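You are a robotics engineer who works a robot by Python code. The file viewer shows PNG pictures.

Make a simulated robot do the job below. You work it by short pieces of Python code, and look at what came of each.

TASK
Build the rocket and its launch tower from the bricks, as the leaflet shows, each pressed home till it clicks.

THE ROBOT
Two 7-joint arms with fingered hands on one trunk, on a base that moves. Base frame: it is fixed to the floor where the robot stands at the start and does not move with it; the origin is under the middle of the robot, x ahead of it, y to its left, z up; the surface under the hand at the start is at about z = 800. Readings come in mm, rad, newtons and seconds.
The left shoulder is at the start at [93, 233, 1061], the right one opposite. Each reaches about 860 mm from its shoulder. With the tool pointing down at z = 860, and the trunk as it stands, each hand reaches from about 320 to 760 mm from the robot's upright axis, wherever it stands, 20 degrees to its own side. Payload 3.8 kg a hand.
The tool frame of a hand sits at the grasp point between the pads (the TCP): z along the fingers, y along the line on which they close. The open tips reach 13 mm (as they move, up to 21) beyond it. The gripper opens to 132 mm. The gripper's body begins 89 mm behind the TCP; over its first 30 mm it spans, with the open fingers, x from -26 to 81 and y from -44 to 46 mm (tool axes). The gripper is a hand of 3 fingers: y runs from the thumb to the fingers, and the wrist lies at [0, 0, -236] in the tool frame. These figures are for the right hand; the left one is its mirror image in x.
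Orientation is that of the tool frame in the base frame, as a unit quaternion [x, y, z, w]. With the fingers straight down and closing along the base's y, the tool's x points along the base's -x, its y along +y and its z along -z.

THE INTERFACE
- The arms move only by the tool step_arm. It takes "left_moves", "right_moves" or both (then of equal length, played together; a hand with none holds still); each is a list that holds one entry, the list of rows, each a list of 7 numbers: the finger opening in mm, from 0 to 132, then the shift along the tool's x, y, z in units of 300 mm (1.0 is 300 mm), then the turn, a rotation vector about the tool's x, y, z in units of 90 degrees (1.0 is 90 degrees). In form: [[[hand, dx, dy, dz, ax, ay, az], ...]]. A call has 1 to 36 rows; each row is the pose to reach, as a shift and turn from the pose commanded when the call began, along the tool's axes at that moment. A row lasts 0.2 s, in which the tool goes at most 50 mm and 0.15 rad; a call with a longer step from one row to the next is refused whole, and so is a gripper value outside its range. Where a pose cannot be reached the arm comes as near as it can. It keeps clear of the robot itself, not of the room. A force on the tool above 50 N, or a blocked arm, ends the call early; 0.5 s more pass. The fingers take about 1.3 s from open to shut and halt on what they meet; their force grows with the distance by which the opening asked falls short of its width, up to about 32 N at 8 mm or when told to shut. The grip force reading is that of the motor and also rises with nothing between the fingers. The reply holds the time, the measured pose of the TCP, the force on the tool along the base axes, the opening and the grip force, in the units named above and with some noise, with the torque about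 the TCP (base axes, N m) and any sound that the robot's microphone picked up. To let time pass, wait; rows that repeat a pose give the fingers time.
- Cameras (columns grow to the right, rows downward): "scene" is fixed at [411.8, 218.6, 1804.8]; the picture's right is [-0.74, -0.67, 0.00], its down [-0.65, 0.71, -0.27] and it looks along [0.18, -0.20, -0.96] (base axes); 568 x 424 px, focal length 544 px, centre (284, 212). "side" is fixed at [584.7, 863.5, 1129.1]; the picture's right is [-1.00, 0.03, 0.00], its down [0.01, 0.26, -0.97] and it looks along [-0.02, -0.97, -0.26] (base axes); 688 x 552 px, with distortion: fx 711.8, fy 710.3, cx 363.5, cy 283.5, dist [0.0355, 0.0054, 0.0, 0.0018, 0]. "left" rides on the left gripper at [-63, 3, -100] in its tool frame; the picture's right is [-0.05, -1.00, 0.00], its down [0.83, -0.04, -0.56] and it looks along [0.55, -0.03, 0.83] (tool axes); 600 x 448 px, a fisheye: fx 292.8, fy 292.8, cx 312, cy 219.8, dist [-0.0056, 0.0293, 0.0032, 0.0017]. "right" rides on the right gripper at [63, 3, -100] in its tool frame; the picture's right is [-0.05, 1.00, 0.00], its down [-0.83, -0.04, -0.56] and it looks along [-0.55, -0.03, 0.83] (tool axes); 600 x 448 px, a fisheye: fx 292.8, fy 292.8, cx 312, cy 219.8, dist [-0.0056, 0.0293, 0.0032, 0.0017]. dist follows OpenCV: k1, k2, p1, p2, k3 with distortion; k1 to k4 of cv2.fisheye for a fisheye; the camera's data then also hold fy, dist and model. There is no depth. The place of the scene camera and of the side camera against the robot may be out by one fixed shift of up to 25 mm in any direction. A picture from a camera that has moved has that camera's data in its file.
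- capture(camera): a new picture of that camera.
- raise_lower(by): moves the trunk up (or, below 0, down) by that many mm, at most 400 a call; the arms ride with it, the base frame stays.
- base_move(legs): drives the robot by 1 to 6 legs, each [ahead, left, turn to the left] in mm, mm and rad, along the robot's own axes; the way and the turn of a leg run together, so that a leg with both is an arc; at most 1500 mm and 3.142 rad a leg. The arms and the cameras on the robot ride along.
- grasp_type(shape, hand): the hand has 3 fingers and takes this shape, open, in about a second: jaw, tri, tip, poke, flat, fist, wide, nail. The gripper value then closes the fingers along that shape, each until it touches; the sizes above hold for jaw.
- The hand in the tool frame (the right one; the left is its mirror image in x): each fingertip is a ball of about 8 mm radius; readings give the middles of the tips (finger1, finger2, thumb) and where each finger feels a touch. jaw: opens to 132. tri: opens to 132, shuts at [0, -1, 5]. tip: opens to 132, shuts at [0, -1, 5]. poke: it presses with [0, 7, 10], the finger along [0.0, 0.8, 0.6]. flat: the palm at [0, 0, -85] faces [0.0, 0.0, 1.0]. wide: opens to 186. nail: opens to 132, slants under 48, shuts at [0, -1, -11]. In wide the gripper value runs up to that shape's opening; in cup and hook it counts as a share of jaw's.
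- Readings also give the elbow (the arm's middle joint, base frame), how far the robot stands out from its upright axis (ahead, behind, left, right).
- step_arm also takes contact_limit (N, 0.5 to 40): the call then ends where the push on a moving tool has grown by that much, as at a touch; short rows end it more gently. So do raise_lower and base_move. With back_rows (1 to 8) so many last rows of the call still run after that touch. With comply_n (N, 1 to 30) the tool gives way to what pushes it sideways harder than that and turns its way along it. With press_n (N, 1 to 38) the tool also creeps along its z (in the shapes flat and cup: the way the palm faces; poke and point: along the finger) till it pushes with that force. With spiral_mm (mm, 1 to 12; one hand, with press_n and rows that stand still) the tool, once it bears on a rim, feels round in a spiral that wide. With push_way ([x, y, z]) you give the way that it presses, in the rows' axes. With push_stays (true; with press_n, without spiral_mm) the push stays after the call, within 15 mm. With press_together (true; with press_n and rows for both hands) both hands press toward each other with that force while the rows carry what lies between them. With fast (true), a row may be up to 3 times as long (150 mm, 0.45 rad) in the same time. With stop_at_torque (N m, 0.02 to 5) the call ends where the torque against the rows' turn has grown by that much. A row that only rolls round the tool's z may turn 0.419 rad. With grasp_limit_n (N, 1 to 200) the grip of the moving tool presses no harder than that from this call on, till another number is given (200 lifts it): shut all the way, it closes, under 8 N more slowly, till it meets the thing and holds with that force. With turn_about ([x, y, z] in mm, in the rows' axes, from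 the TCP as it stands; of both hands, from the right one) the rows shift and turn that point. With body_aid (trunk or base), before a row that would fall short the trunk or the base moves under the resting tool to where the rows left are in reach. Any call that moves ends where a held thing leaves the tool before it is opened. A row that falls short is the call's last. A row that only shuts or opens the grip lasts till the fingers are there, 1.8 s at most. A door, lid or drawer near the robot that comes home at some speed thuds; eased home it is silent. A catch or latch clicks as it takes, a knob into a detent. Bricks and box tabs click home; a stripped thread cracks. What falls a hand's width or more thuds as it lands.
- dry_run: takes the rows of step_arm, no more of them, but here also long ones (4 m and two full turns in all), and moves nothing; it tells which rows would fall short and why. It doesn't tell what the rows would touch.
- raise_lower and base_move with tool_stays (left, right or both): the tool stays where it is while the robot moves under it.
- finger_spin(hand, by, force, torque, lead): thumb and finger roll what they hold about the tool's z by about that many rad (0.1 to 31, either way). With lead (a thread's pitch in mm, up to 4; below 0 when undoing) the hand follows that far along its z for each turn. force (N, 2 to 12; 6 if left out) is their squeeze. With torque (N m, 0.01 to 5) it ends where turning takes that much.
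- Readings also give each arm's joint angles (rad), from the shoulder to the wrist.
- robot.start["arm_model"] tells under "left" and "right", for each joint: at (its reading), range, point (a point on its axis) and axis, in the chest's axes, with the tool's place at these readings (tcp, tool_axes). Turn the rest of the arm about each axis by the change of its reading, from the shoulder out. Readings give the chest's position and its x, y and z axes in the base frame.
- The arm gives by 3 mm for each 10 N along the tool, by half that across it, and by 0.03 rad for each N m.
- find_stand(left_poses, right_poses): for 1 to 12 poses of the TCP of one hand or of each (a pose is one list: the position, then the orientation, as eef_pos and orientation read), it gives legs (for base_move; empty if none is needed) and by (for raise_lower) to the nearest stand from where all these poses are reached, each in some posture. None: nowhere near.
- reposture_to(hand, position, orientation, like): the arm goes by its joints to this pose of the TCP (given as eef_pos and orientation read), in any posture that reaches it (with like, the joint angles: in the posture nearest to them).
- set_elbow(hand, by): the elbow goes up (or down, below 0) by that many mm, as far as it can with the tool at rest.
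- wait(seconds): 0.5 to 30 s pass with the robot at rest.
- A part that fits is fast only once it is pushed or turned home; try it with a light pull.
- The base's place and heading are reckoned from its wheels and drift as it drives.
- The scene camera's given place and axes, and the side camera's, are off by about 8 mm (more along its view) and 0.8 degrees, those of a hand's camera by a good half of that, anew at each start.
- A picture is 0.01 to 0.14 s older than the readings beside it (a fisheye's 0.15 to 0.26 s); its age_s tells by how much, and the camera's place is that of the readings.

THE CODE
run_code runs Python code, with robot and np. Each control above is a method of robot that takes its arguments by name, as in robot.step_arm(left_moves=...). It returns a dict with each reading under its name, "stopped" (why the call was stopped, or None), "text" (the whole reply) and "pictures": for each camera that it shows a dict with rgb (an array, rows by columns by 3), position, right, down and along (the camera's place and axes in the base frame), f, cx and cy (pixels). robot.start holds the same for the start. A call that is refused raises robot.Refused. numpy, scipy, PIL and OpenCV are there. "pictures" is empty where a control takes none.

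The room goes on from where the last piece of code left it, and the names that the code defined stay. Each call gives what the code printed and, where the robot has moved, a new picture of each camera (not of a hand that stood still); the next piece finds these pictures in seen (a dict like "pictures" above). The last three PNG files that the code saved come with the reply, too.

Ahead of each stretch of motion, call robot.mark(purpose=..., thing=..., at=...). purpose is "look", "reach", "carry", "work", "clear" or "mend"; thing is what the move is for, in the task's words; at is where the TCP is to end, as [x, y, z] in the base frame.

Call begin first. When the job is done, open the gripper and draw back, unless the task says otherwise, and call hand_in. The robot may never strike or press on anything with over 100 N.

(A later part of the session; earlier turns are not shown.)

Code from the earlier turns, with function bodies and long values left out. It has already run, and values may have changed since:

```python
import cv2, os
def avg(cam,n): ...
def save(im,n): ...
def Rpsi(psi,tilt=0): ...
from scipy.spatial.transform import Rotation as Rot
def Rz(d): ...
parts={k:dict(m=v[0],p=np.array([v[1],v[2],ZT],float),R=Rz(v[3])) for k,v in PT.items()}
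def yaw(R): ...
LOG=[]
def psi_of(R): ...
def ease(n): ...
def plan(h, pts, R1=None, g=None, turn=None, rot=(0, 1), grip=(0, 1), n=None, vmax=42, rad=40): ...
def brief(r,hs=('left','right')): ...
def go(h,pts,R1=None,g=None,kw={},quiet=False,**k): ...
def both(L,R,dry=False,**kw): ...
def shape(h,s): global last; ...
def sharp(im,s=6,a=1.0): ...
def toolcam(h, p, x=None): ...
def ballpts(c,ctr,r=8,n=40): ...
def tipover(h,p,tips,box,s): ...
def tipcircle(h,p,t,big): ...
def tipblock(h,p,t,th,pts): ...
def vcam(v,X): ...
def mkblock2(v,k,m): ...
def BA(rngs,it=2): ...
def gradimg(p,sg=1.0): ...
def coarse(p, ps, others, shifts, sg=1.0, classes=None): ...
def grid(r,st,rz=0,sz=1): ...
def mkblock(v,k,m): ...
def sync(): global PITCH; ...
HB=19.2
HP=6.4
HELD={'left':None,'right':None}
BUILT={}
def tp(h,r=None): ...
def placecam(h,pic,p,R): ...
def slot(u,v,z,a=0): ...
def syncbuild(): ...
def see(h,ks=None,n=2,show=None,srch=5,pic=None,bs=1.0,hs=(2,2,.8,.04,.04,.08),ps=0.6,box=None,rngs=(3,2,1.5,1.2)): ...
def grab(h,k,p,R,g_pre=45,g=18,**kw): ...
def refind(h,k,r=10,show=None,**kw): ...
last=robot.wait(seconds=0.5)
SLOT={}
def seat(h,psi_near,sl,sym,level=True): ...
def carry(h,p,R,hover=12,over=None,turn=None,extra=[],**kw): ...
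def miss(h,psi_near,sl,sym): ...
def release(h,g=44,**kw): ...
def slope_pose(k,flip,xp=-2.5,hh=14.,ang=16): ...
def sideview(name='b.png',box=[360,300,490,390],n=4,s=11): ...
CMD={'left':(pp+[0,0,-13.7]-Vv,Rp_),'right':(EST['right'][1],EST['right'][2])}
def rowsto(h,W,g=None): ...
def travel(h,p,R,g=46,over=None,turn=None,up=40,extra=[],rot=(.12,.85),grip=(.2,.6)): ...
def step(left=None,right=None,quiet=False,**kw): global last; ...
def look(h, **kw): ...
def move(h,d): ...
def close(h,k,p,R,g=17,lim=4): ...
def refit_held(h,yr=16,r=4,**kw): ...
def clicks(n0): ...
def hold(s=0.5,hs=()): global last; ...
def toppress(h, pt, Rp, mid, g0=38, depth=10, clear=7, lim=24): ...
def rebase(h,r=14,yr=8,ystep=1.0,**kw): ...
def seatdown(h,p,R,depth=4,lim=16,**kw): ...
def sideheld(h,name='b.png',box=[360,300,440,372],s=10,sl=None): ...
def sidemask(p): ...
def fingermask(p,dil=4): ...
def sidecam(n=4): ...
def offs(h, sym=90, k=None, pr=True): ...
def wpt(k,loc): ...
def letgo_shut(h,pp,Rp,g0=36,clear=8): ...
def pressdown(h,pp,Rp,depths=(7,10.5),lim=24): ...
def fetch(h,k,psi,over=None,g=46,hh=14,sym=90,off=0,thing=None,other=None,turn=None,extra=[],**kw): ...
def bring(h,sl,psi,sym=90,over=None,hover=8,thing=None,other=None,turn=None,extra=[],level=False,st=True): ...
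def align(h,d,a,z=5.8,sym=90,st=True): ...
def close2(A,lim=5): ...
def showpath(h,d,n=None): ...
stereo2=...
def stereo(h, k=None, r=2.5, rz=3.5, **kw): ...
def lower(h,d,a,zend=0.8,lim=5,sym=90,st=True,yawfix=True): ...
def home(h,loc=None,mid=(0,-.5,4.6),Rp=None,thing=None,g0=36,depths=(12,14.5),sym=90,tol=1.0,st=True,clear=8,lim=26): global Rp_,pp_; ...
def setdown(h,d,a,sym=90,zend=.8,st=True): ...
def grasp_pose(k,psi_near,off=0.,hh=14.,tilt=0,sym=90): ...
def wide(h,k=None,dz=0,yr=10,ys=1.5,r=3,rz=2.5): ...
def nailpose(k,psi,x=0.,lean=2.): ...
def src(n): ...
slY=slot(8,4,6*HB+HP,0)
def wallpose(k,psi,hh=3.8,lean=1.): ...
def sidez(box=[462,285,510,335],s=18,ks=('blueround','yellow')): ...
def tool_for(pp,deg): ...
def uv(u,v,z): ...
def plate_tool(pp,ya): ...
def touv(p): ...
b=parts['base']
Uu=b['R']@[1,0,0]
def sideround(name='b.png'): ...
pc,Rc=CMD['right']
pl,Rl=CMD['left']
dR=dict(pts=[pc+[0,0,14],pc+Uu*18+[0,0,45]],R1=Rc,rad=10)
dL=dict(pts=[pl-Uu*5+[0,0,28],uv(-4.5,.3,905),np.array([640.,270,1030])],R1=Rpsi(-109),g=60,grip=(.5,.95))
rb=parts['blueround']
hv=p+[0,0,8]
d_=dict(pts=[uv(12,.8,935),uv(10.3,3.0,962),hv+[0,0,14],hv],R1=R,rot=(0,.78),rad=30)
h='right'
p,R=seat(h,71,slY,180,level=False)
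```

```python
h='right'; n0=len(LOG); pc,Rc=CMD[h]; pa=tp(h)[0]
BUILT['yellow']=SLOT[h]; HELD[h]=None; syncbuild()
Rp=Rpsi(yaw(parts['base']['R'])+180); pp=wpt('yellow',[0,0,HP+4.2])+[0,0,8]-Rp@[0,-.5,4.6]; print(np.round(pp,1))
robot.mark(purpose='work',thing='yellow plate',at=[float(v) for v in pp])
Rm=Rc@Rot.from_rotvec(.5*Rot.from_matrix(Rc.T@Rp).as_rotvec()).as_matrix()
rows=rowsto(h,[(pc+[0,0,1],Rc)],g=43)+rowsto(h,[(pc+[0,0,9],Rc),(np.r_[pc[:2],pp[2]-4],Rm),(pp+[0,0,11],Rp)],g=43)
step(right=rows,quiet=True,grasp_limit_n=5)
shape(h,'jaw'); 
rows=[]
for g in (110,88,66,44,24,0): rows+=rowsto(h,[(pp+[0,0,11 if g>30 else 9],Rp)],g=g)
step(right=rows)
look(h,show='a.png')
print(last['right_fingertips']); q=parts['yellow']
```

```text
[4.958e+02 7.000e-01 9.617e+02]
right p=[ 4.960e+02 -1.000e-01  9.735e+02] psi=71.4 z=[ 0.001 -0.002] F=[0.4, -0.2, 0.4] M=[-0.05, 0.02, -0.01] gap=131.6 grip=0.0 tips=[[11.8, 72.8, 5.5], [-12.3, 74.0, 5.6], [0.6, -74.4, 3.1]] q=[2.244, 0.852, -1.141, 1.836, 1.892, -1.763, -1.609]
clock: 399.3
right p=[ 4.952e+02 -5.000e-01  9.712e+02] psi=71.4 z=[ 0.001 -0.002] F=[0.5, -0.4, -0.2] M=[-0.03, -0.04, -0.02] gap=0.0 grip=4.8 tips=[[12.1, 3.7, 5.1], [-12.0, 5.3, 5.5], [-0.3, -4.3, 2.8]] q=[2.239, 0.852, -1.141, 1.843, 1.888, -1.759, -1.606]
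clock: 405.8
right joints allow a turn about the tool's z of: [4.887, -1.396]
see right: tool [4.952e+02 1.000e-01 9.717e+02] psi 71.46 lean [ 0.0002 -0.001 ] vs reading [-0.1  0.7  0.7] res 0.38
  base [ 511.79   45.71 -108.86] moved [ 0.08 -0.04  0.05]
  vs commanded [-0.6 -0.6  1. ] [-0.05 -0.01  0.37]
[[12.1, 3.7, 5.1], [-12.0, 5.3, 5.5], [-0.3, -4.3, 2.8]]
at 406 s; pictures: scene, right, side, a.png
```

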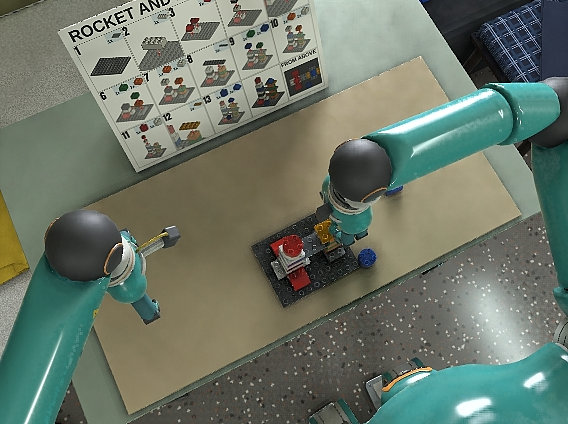

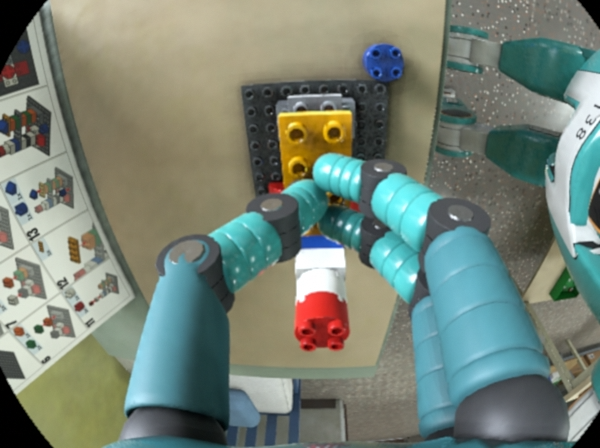

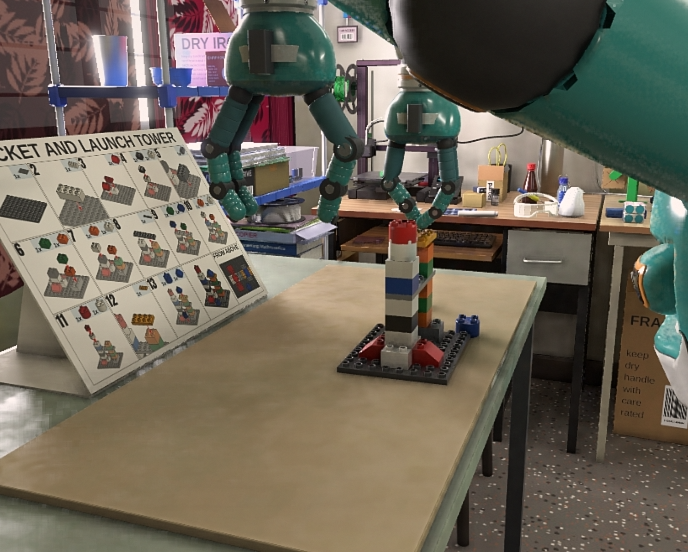

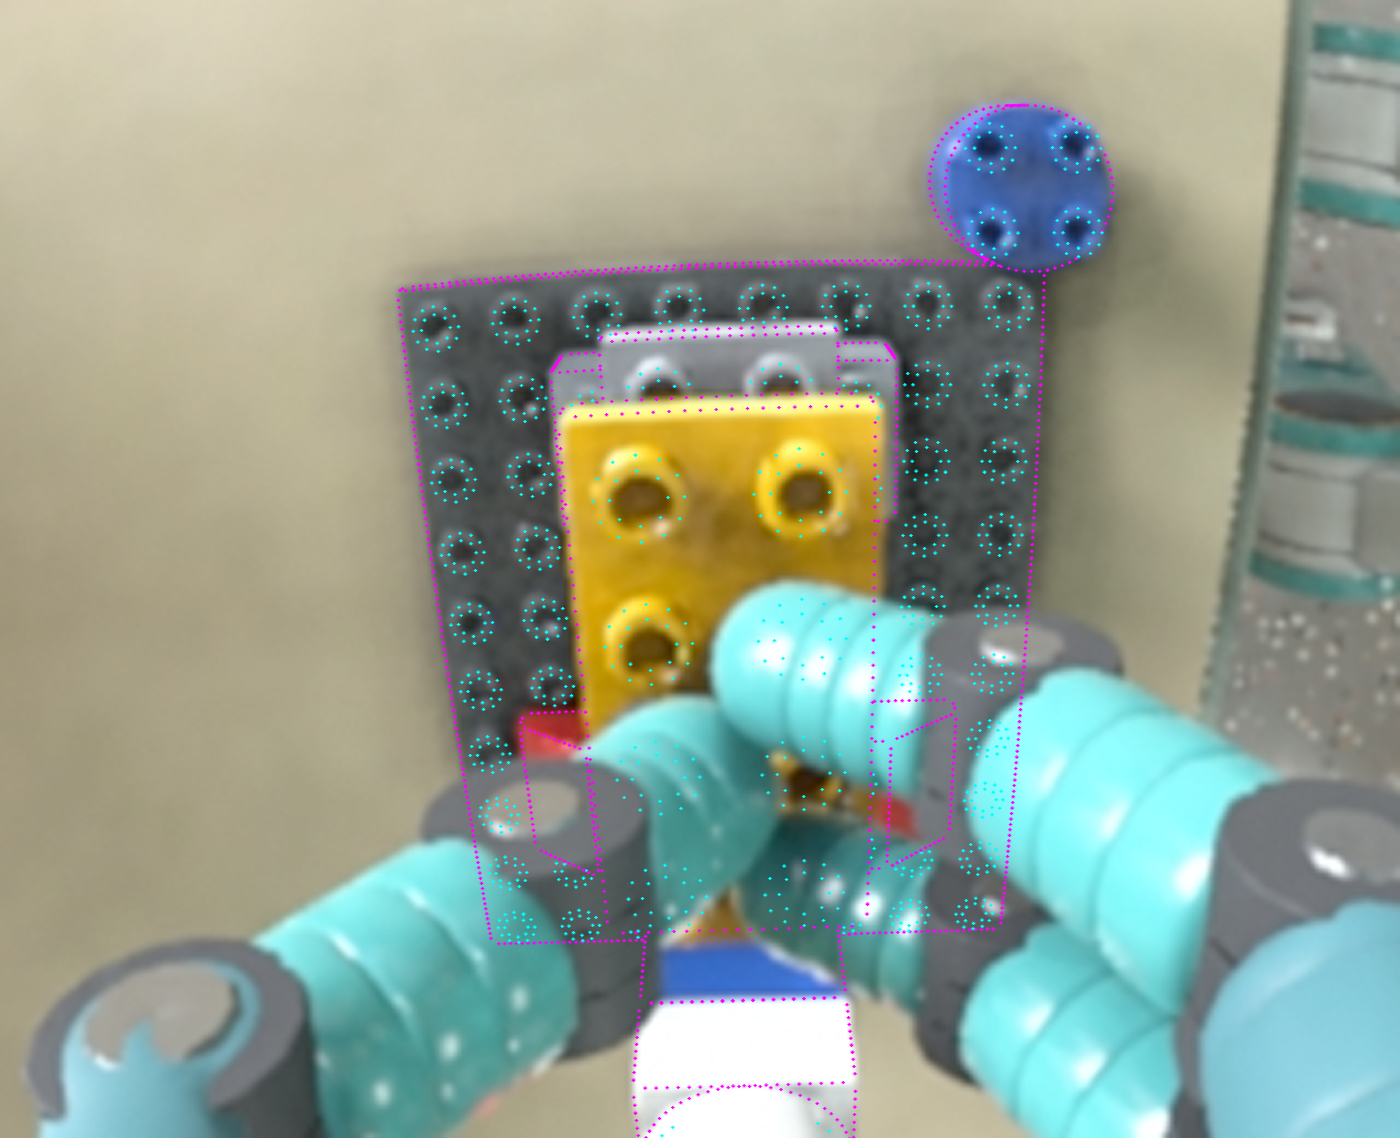

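```python
h='right'; pp=wpt('yellow',[0,0,HP+4.2])+[0,0,8]-Rp@[0,-.5,4.6]
pressdown(h,pp,Rp,depths=(12,14.5),lim=26)
print('CLICKS',clicks(n0),last['right_ft_force'])
```

```text
right p=[4.958e+02 4.000e-01 9.583e+02] psi=70.9 z=[ 0.01  -0.003] F=[-1.1, -1.6, 20.5] M=[0.01, 0.03, 0.01] gap=0.0 grip=5.3 tips=[[12.0, 2.9, 3.1], [-11.8, 4.3, 3.5], [0.5, -2.5, 2.9]] q=[2.213, 0.85, -1.148, 1.861, 1.859, -1.738, -1.59]
clock: 407.9
right joints allow a turn about the tool's z of: [4.887, -1.396]
heard: click
CLICKS [' click']
CLICKS [' click'] [-1.1, -1.6, 20.5]
at 408 s; pictures: scene, right, side
```

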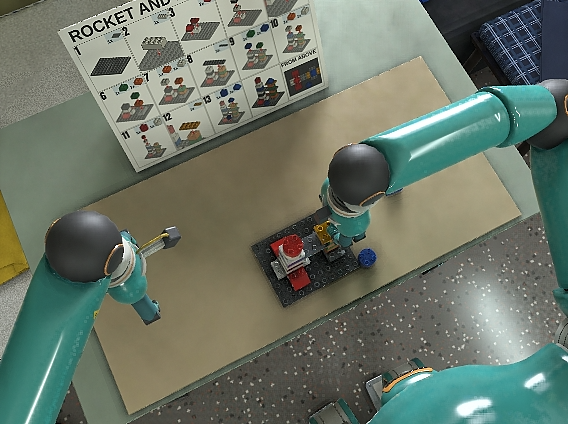

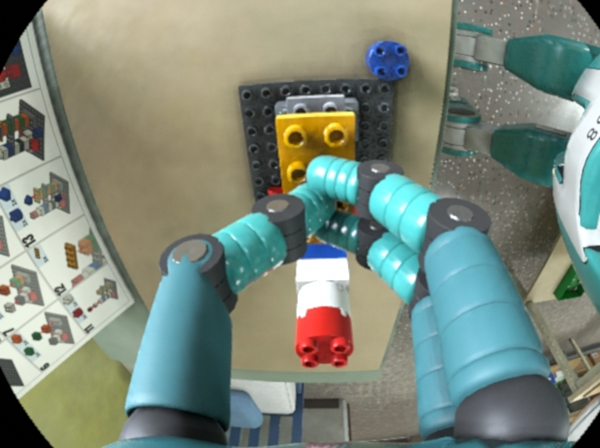

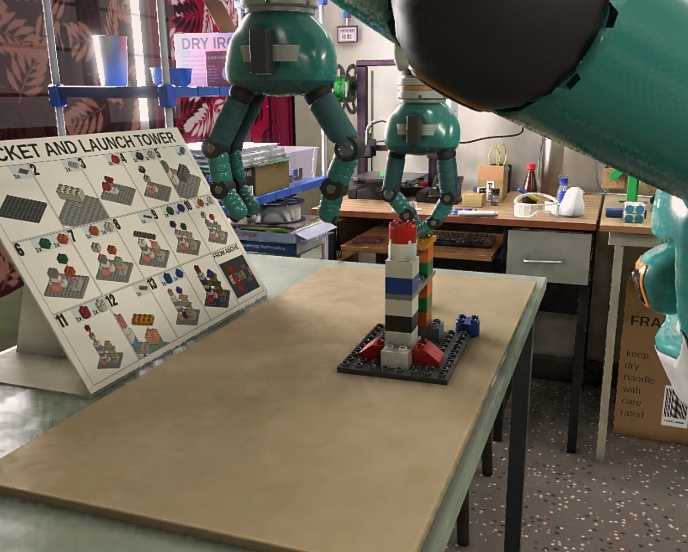

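```python
h='right'; b=parts['base']; Uu=b['R']@[1,0,0]; Vv=b['R']@[0,1,0]
rb=parts['blueround']; print(touv(rb['p']),yaw(rb['R']))
def lean_grasp(k,psi,hh=13.,tilt=3.5):
    p0,R0=grasp_pose(k,psi,hh=hh); c=parts[k]['p']+[0,0,hh]; loc=R0.T@(c-p0)
    R=R0@Rot.from_rotvec([0,-np.radians(tilt),0]).as_matrix()
    return c-R@loc,R
p,R=lean_grasp('blueround',71); print(np.round(p,1),psi_of(R),np.round(R[:,2]@Uu,3))
pc,Rc=CMD[h]
d_=dict(pts=[np.r_[pc[:2],982],np.r_[(p+Uu*15)[:2],978],p+Uu*3+[0,0,35],p],R1=R,g=44,rot=(.1,.6),grip=(.25,.6),rad=25)
showpath(h,d_)
robot.mark(purpose='reach',thing='blue round brick',at=[float(v) for v in p])
move(h,d_); hold(.5); look(h,show='a.png')
p2,R2=lean_grasp('blueround',71); print('grasp correction',np.round(p2-CMD[h][0],1),round(psi_of(R2)-psi_of(CMD[h][1]),1))
cam=sideview('b.png',box=[385,205,455,300],s=10)
```

```text
[1.099e+01 4.100e-01 8.105e+02] -106.33785597636538
[427.9 -27.1 828.5] 73.66214402363462 -0.061
[4.953e+02 3.000e-01 9.642e+02] 0 71
[474.3 -11.7 980.8] 0 72
[439.8 -31.6 978.5] 13 72
[424.  -38.3 947.8] 33 73
[425.4 -34.4 908. ] 44 74
[426.7 -30.5 868.3] 44 74
[427.6 -28.  839.3] 44 74
[427.9 -27.1 828.5] 44 74
right p=[427.5 -29.1 827.8] psi=73.5 z=[0.019 0.054] F=[-0.9, -0.8, 0.2] M=[0.03, 0.02, 0.0] gap=42.9 grip=0.1 tips=[[11.7, 30.2, 5.0], [-11.4, 30.3, 5.6], [-0.2, -30.6, 3.5]] q=[1.909, 1.018, -1.216, 2.267, 1.609, -1.52, -1.504]
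clock: 409.9
right joints allow a turn about the tool's z of: [4.538, -1.396]
see right: tool [427.5 -27.5 828.4] psi 73.47 lean [0.018  0.0552] vs reading [0.4 0.9 0.3] res 0.34
  base [ 511.68   45.58 -108.9 ] moved [-0.11 -0.12 -0.04]
  vs commanded [-0.3 -0.4 -0.1] [-0.19 -0.04 -0.2 ]
grasp correction [0.2 0.1 0.1] 1.3
at 410 s; pictures: scene, right, side, a.png, b.png
```

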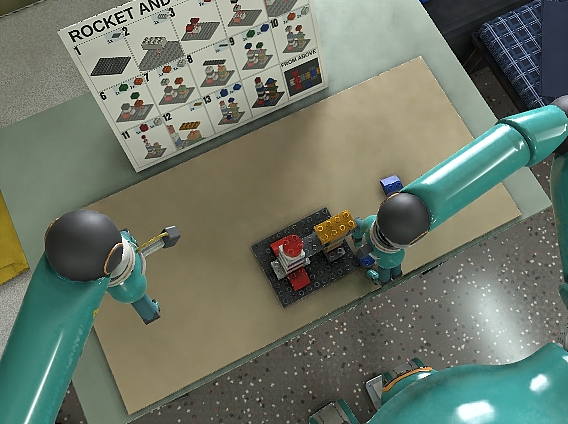

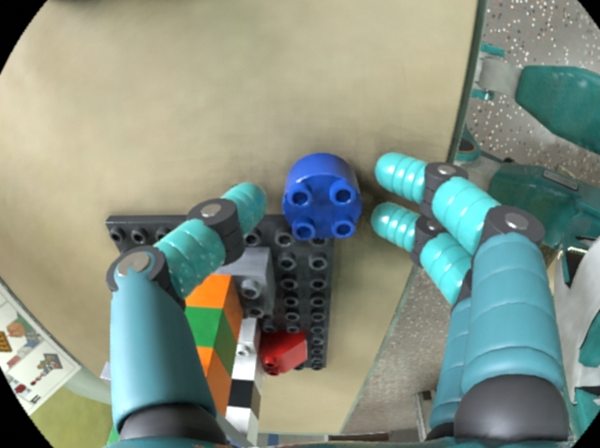

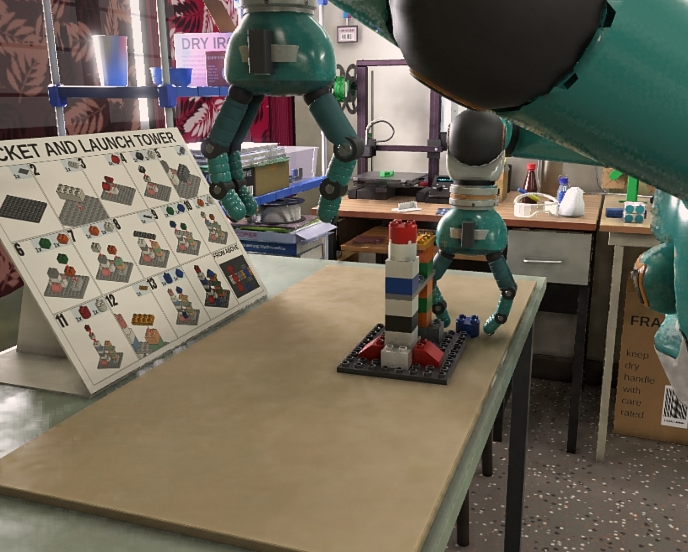

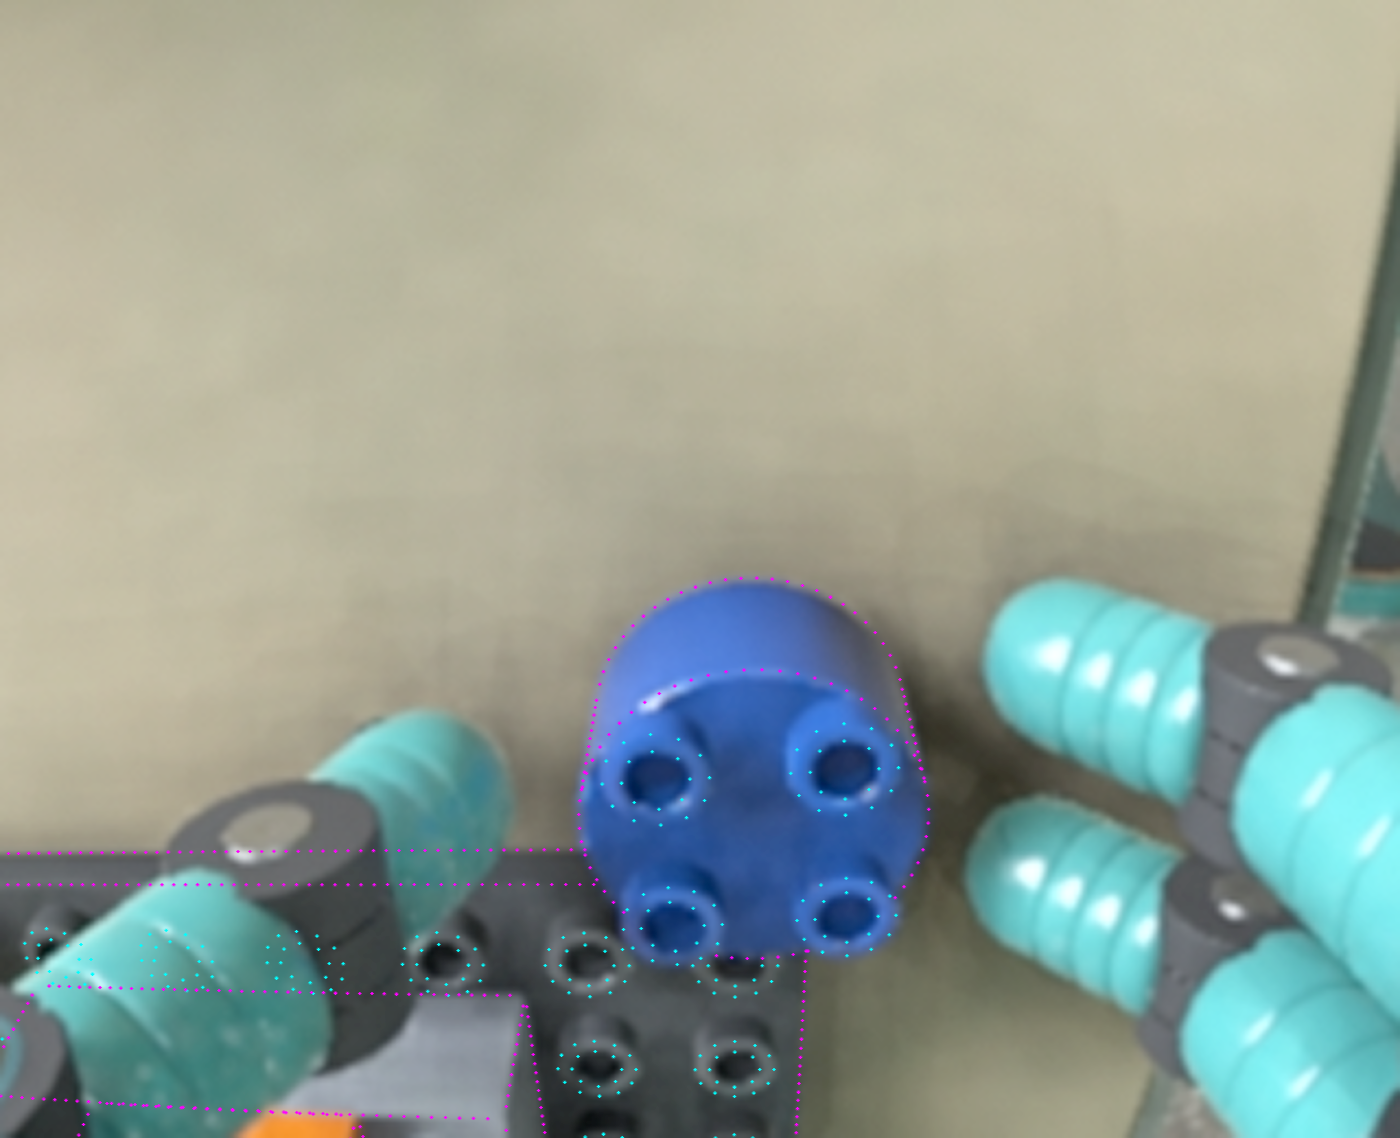

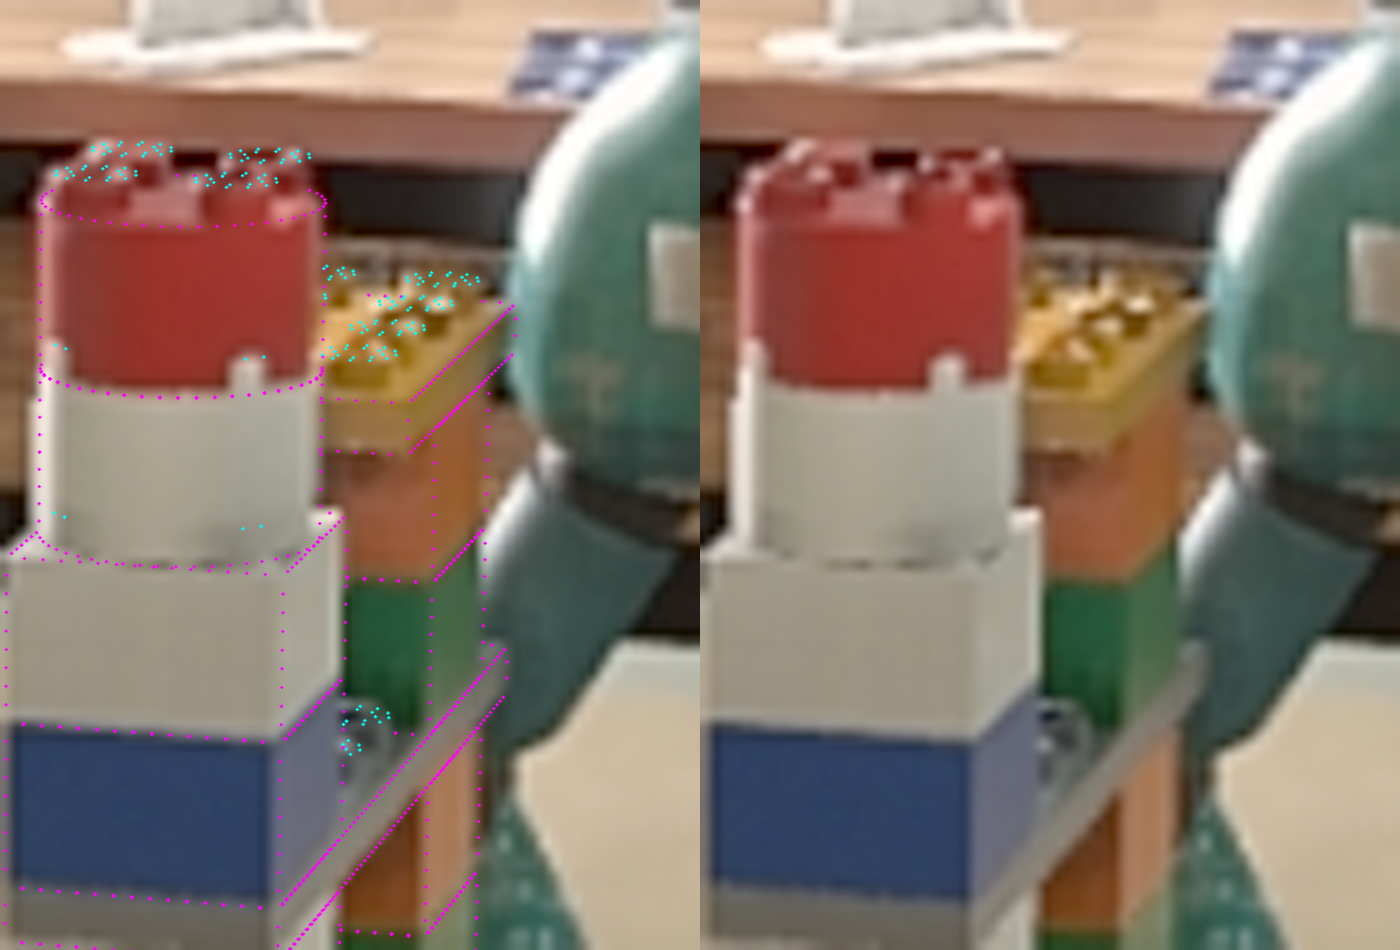

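```python
sp=avg('side',16); sc_=avg('scene',16)
a=cv2.resize(np.asarray(sp['rgb'])[232:335,158:275],None,fx=9,fy=9,interpolation=cv2.INTER_LANCZOS4)
c=cv2.resize(np.asarray(sc_['rgb'])[50:145,205:335],None,fx=9,fy=9,interpolation=cv2.INTER_LANCZOS4)
save((255*(np.clip(a,0,255)/255.)**.75).astype(np.uint8),'a.png'); save((255*(np.clip(c,0,255)/255.)**.7).astype(np.uint8),'b.png')
import glob,os
print([ (f,os.path.getsize(f)) for f in glob.glob('*.png')][:40])
```

```text
[('a.png', 673670), ('c.png', 465731), ('b.png', 774683)]
at 410 s; pictures: a.png, b.png
```

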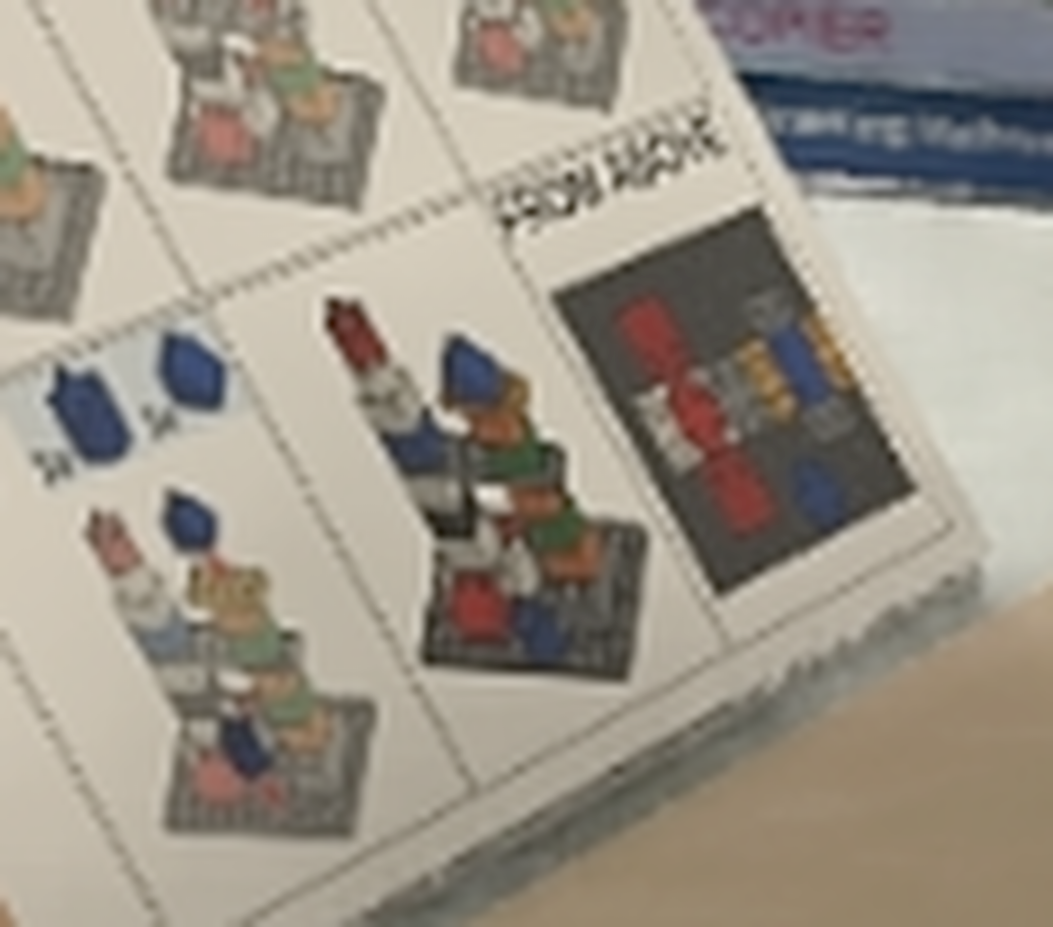

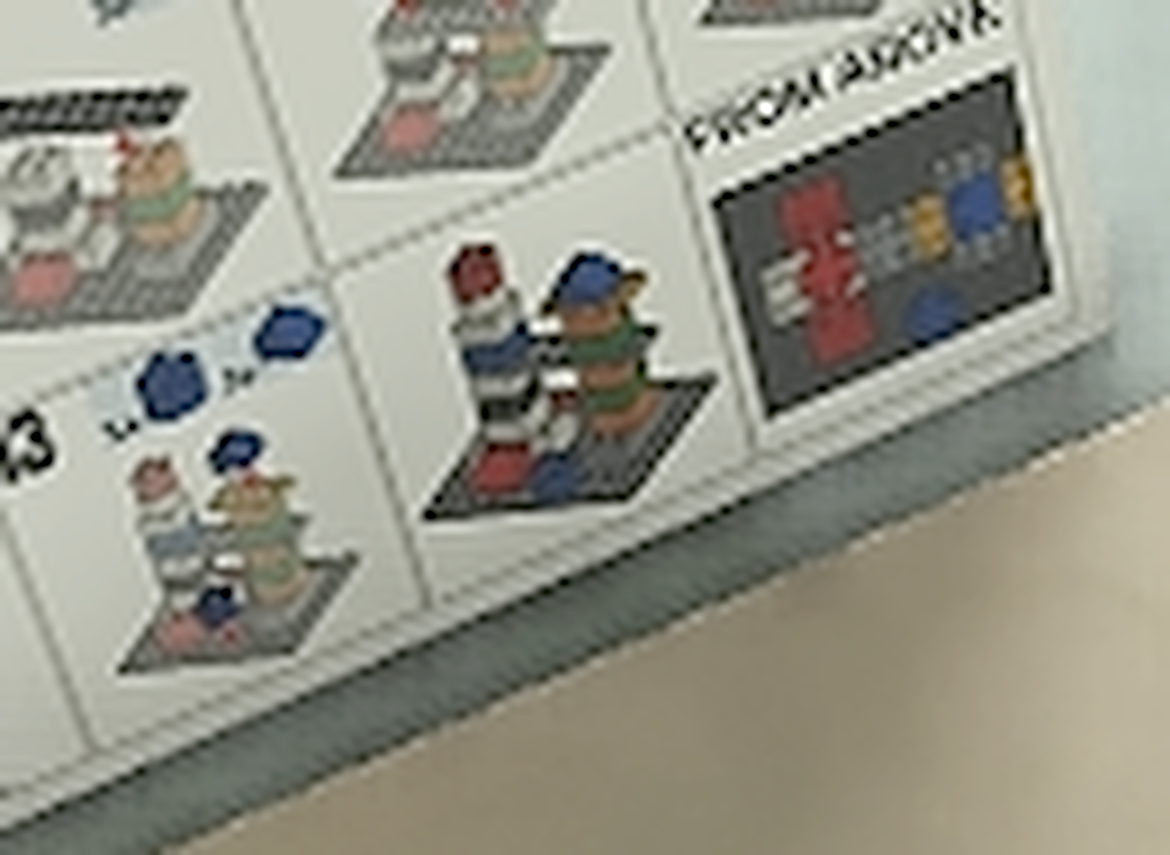

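```python
h='right'
close(h,'blueround',*CMD[h],g=12,lim=5); hold(.5); see(h,show='a.png')
slR=slot(6,1,0)
p,R=seat(h,-19,slR,90,level=False); print(np.round(p,1),psi_of(R),np.round(np.degrees(R[:,2]@Vv),1))
pc,Rc=CMD[h]
d_=dict(pts=[pc+Uu*3-Vv*2+[0,0,22],uv(10.2,-.9,pc[2]+30),uv(6.6,-.1,pc[2]+28),p+[0,0,15],p+[0,0,8]],R1=R,rot=(.05,.62),rad=18)
rows=plan(h,**d_)
for r in rows:
    P=pc+Rc@np.array(r[1:4])*300; Q=Rc@Rot.from_rotvec(np.array(r[4:])*np.pi/2).as_matrix()
    print(touv(P)[:2],round(P[2]),round(psi_of(Q)),'thumb knuckle',touv(P+Q@[0,-62,-42])[:2],'body',touv(P+Q@[-28,0,-110])[:2])
print(robot.dry_run(right_moves=[rows])['text'][:300])
```

```text
right p=[427.7 -29.  828.3] psi=73.5 z=[0.019 0.054] F=[0.7, 0.5, 0.2] M=[0.0, 0.01, -0.01] gap=23.0 grip=5.2 tips=[[12.3, 19.8, 5.6], [-11.9, 21.1, 5.0], [-0.9, -20.7, 4.1]] q=[1.909, 1.018, -1.215, 2.267, 1.609, -1.52, -1.504]
clock: 411.5
left_mean force: [0.05, 0.06, -0.08]
right_mean force: [-0.23, 0.03, 0.37]
right_touch: [[7.9, 14.5, 5.9], [-9.6, 15.8, 5.6], [-1.2, -14.2, 3.4]]
right joints allow a turn about the tool's z of: [4.538, -1.396]
see right: tool [427.3 -28.1 828.6] psi 73.47 lean [0.018  0.0555] vs reading [0.2 0.4 0.5] res 0.33
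  base [ 511.46   45.14 -108.87] moved [-0.22 -0.44  0.03]
  held blueround at [ 0.03  2.19 18.27] change [-0.31  0.92  0.41] [ 0.37 -1.04  0.38] sd [0.32 0.14 0.53] [0.77 0.74 0.84] up-in-world [-0.011 -0.016]
[459.7  43.6 835.2] -19.797005658086178 2.3
[11.01  0.49] 831 73 thumb knuckle [11.01  4.36] body [9.66 0.42]
[11.05  0.46] 836 72 thumb knuckle [11.14  4.33] body [9.7  0.43]
[11.06  0.38] 841 64 thumb knuckle [11.69  4.2 ] body [9.71 0.54]
[11.01  0.24] 847 56 thumb knuckle [12.17  3.93] body [9.69 0.59]
[1.089e+01 1.000e-02] 852 48 thumb knuckle [12.55  3.52] body [9.62 0.56]
[10.69 -0.26] 854 40 thumb knuckle [12.83  2.97] body [9.5  0.47]
[10.42 -0.51] 856 32 thumb knuckle [12.99  2.39] body [9.34 0.39]
[10.08 -0.67] 857 23 thumb knuckle [13.03  1.85] body [9.14 0.39]
[ 9.7  -0.72] 858 15 thumb knuckle [12.98  1.36] body [8.91 0.47]
[ 9.32 -0.7 ] 858 7 thumb knuckle [12.86  0.9 ] body [8.71 0.6 ]
[ 8.94 -0.62] 858 -1 thumb knuckle [12.67  0.47] body [8.52 0.76]
[ 8.57 -0.54] 857 -9 thumb knuckle [12.42  0.02] body [8.35 0.9 ]
[ 8.2  -0.45] 857 -17 thumb knuckle [12.08 -0.44] body [8.18 1.02]
[ 7.82 -0.37] 857 -20 thumb knuckle [11.71 -0.54] body [7.88 1.1 ]
[ 7.45 -0.28] 857 -20 thumb knuckle [11.34 -0.45] body [7.51 1.19]
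[ 7.09 -0.16] 856 -20 thumb knuckle [10.97 -0.33] body [7.14 1.31]
[6.75 0.01] 856 -20 thumb knuckle [10.64 -0.16] body [6.81 1.49]
[6.47 0.26] 854 -20 thumb knuckle [10.36  0.09] body [6.53 1.73]
[6.3  0.58] 852 -20 thumb knuckle [10.19  0.41] body [6.36 2.05]
[6.18 0.87] 849 -20 thumb knuckle [10.06  0.7 ] body [6.23 2.34]
[6.14 0.97] 845 -20 thumb knuckle [10.02  0.8 ] body [6.19 2.44]
[6.14 0.97] 843 -20 thumb knuckle [10.02  0.8 ] body [6.19 2.44]
every row is in reach
right fingertips at the last pose, as now bent (base frame): [[456.0, 66.0, 836.0], [479.0, 58.0, 838.0], [453.0, 23.0, 838.0]]
at 412 s; pictures: scene, right, side, a.png
```

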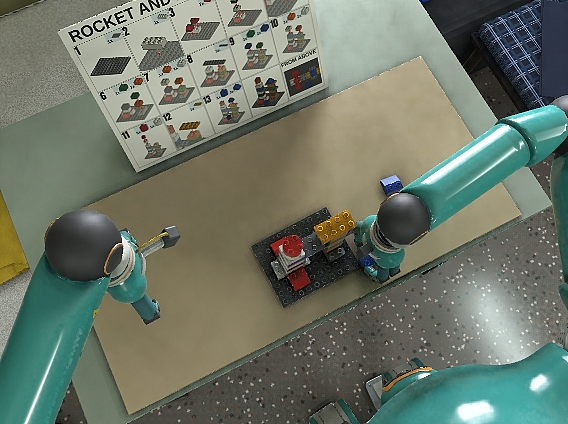

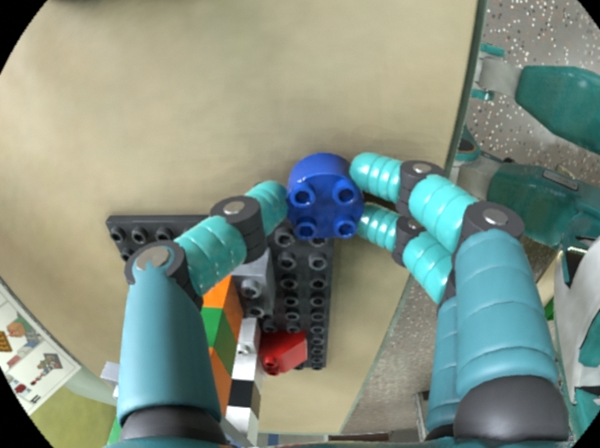

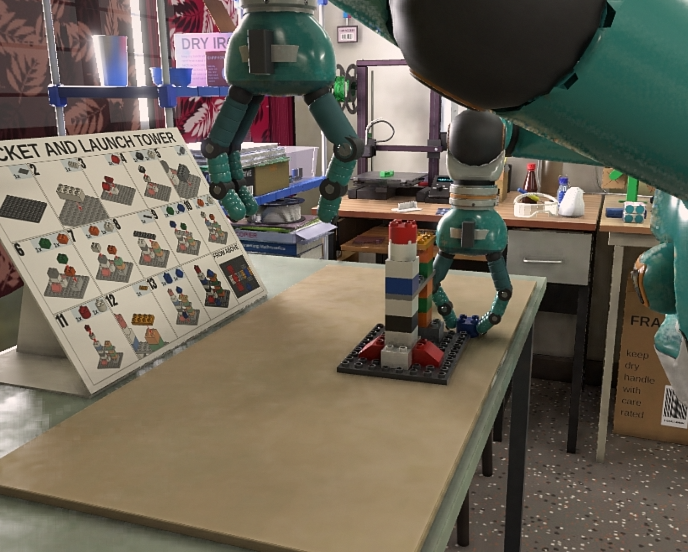

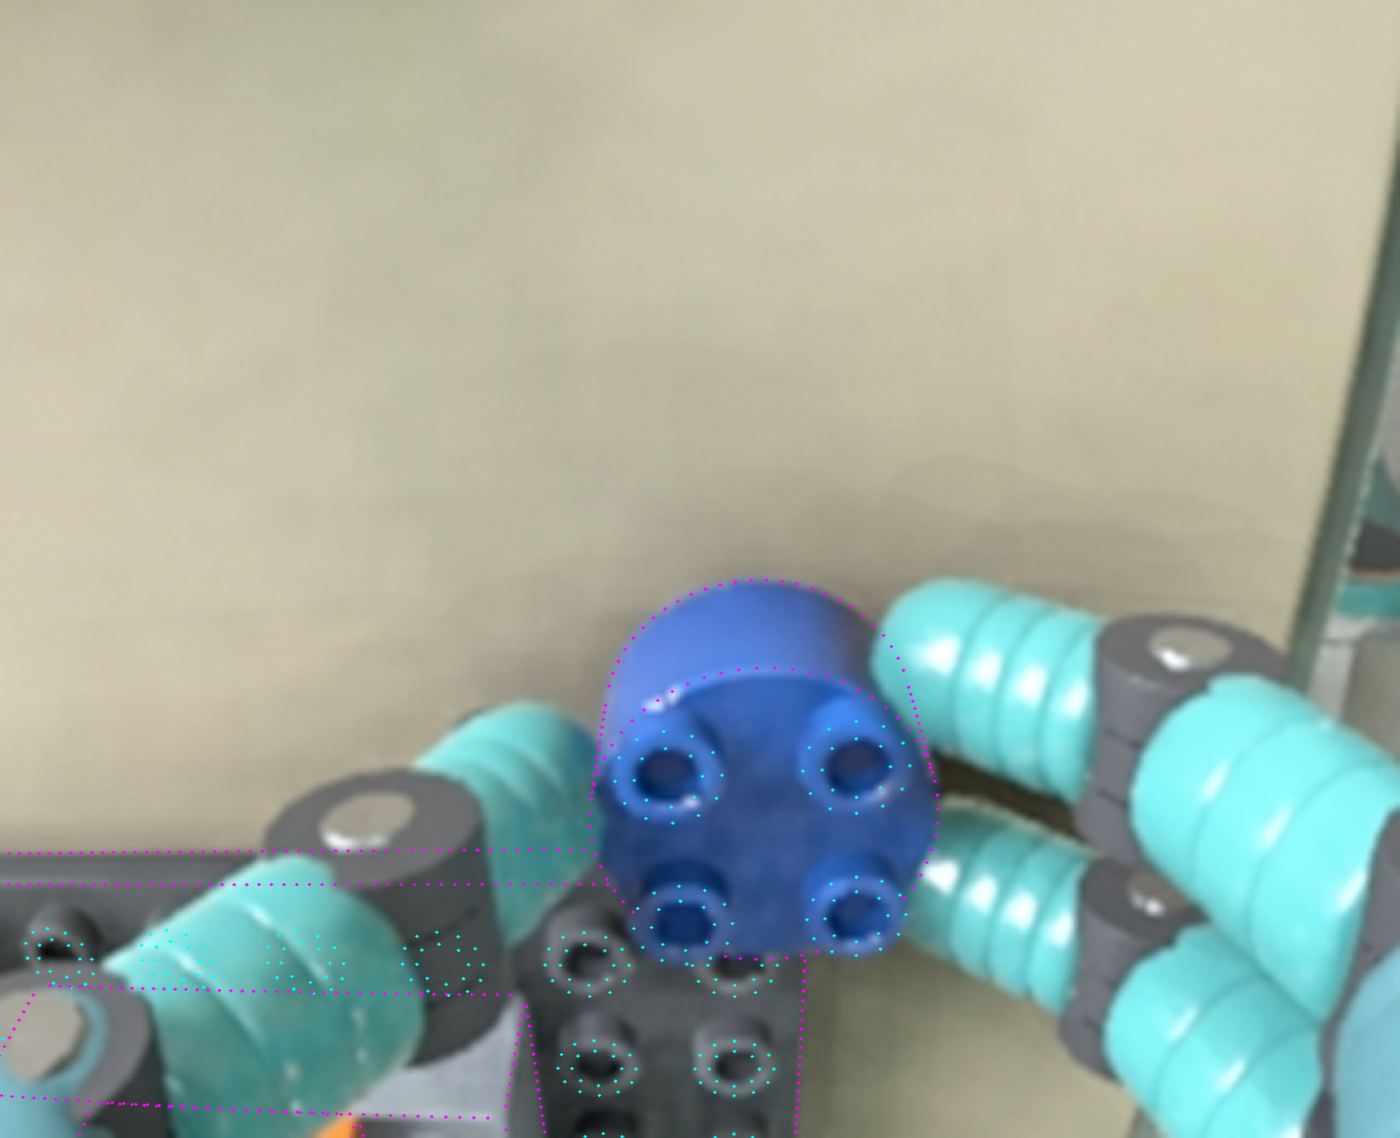

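```python
h='right'
d_['pts'][-1]=p+[0,0,9]; d_['pts'][-2]=p+[0,0,16]
robot.mark(purpose='carry',thing='blue round brick',at=[float(v) for v in p+[0,0,3.3]])
move(h,d_); hold(.6); print(last['right_finger_gap'],last['right_grasp_force'],last.get('right_touch'),last['right_mean force'])
look(h); stereo2(h); d,a=offs(h,90)
```

```text
right p=[461.1  43.7 843.5] psi=-19.6 z=[ 0.036 -0.012] F=[-0.3, 1.3, -1.1] M=[0.02, -0.01, -0.04] gap=22.2 grip=5.6 tips=[[12.3, 19.8, 5.6], [-11.9, 21.1, 5.0], [0.2, -20.9, 5.2]] q=[2.079, 0.744, -1.309, 2.075, 1.623, -1.546, 0.232]
clock: 416.6
right_touch: [[7.8, 15.5, 5.8], [-9.2, 15.1, 5.1], [-1.0, -13.9, 5.9]]
right joints allow a turn about the tool's z of: [2.793, -3.142]
22.2 4.6 [[6.9, 14.9, 5.8], [-8.2, 15.5, 5.2], [-1.4, -13.6, 5.4]] [0.14, -0.25, -0.13]
see right: tool [459.6  42.7 844. ] psi -19.66 lean [ 0.0387 -0.0088] vs reading [-0.1 -1.2 -0.1] res 0.33
  base [ 511.56   46.   -108.86] moved [0.1  0.86 0.01]
  held blueround at [ 0.04  2.15 18.35] change [0.01 0.   0.07] [ 0.2  -0.03  0.03] sd [0.32 0.16 0.53] [0.84 0.69 0.82] up-in-world [0.001 0.003]
  vs commanded [-0.1 -1.  -0.2] [0.02 0.03 0.14]
  stereo: in hand [ 0.22  2.18 17.88] points [113, 46] sd [0.22 0.17 0.37] [0.8 0.7 0.8]
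blueround: off u 1.77 v 0.21 z 9.21 yaw 0.11 tilt [-0.1 -0.3]
at 417 s; pictures: scene, right, side, a.png
```

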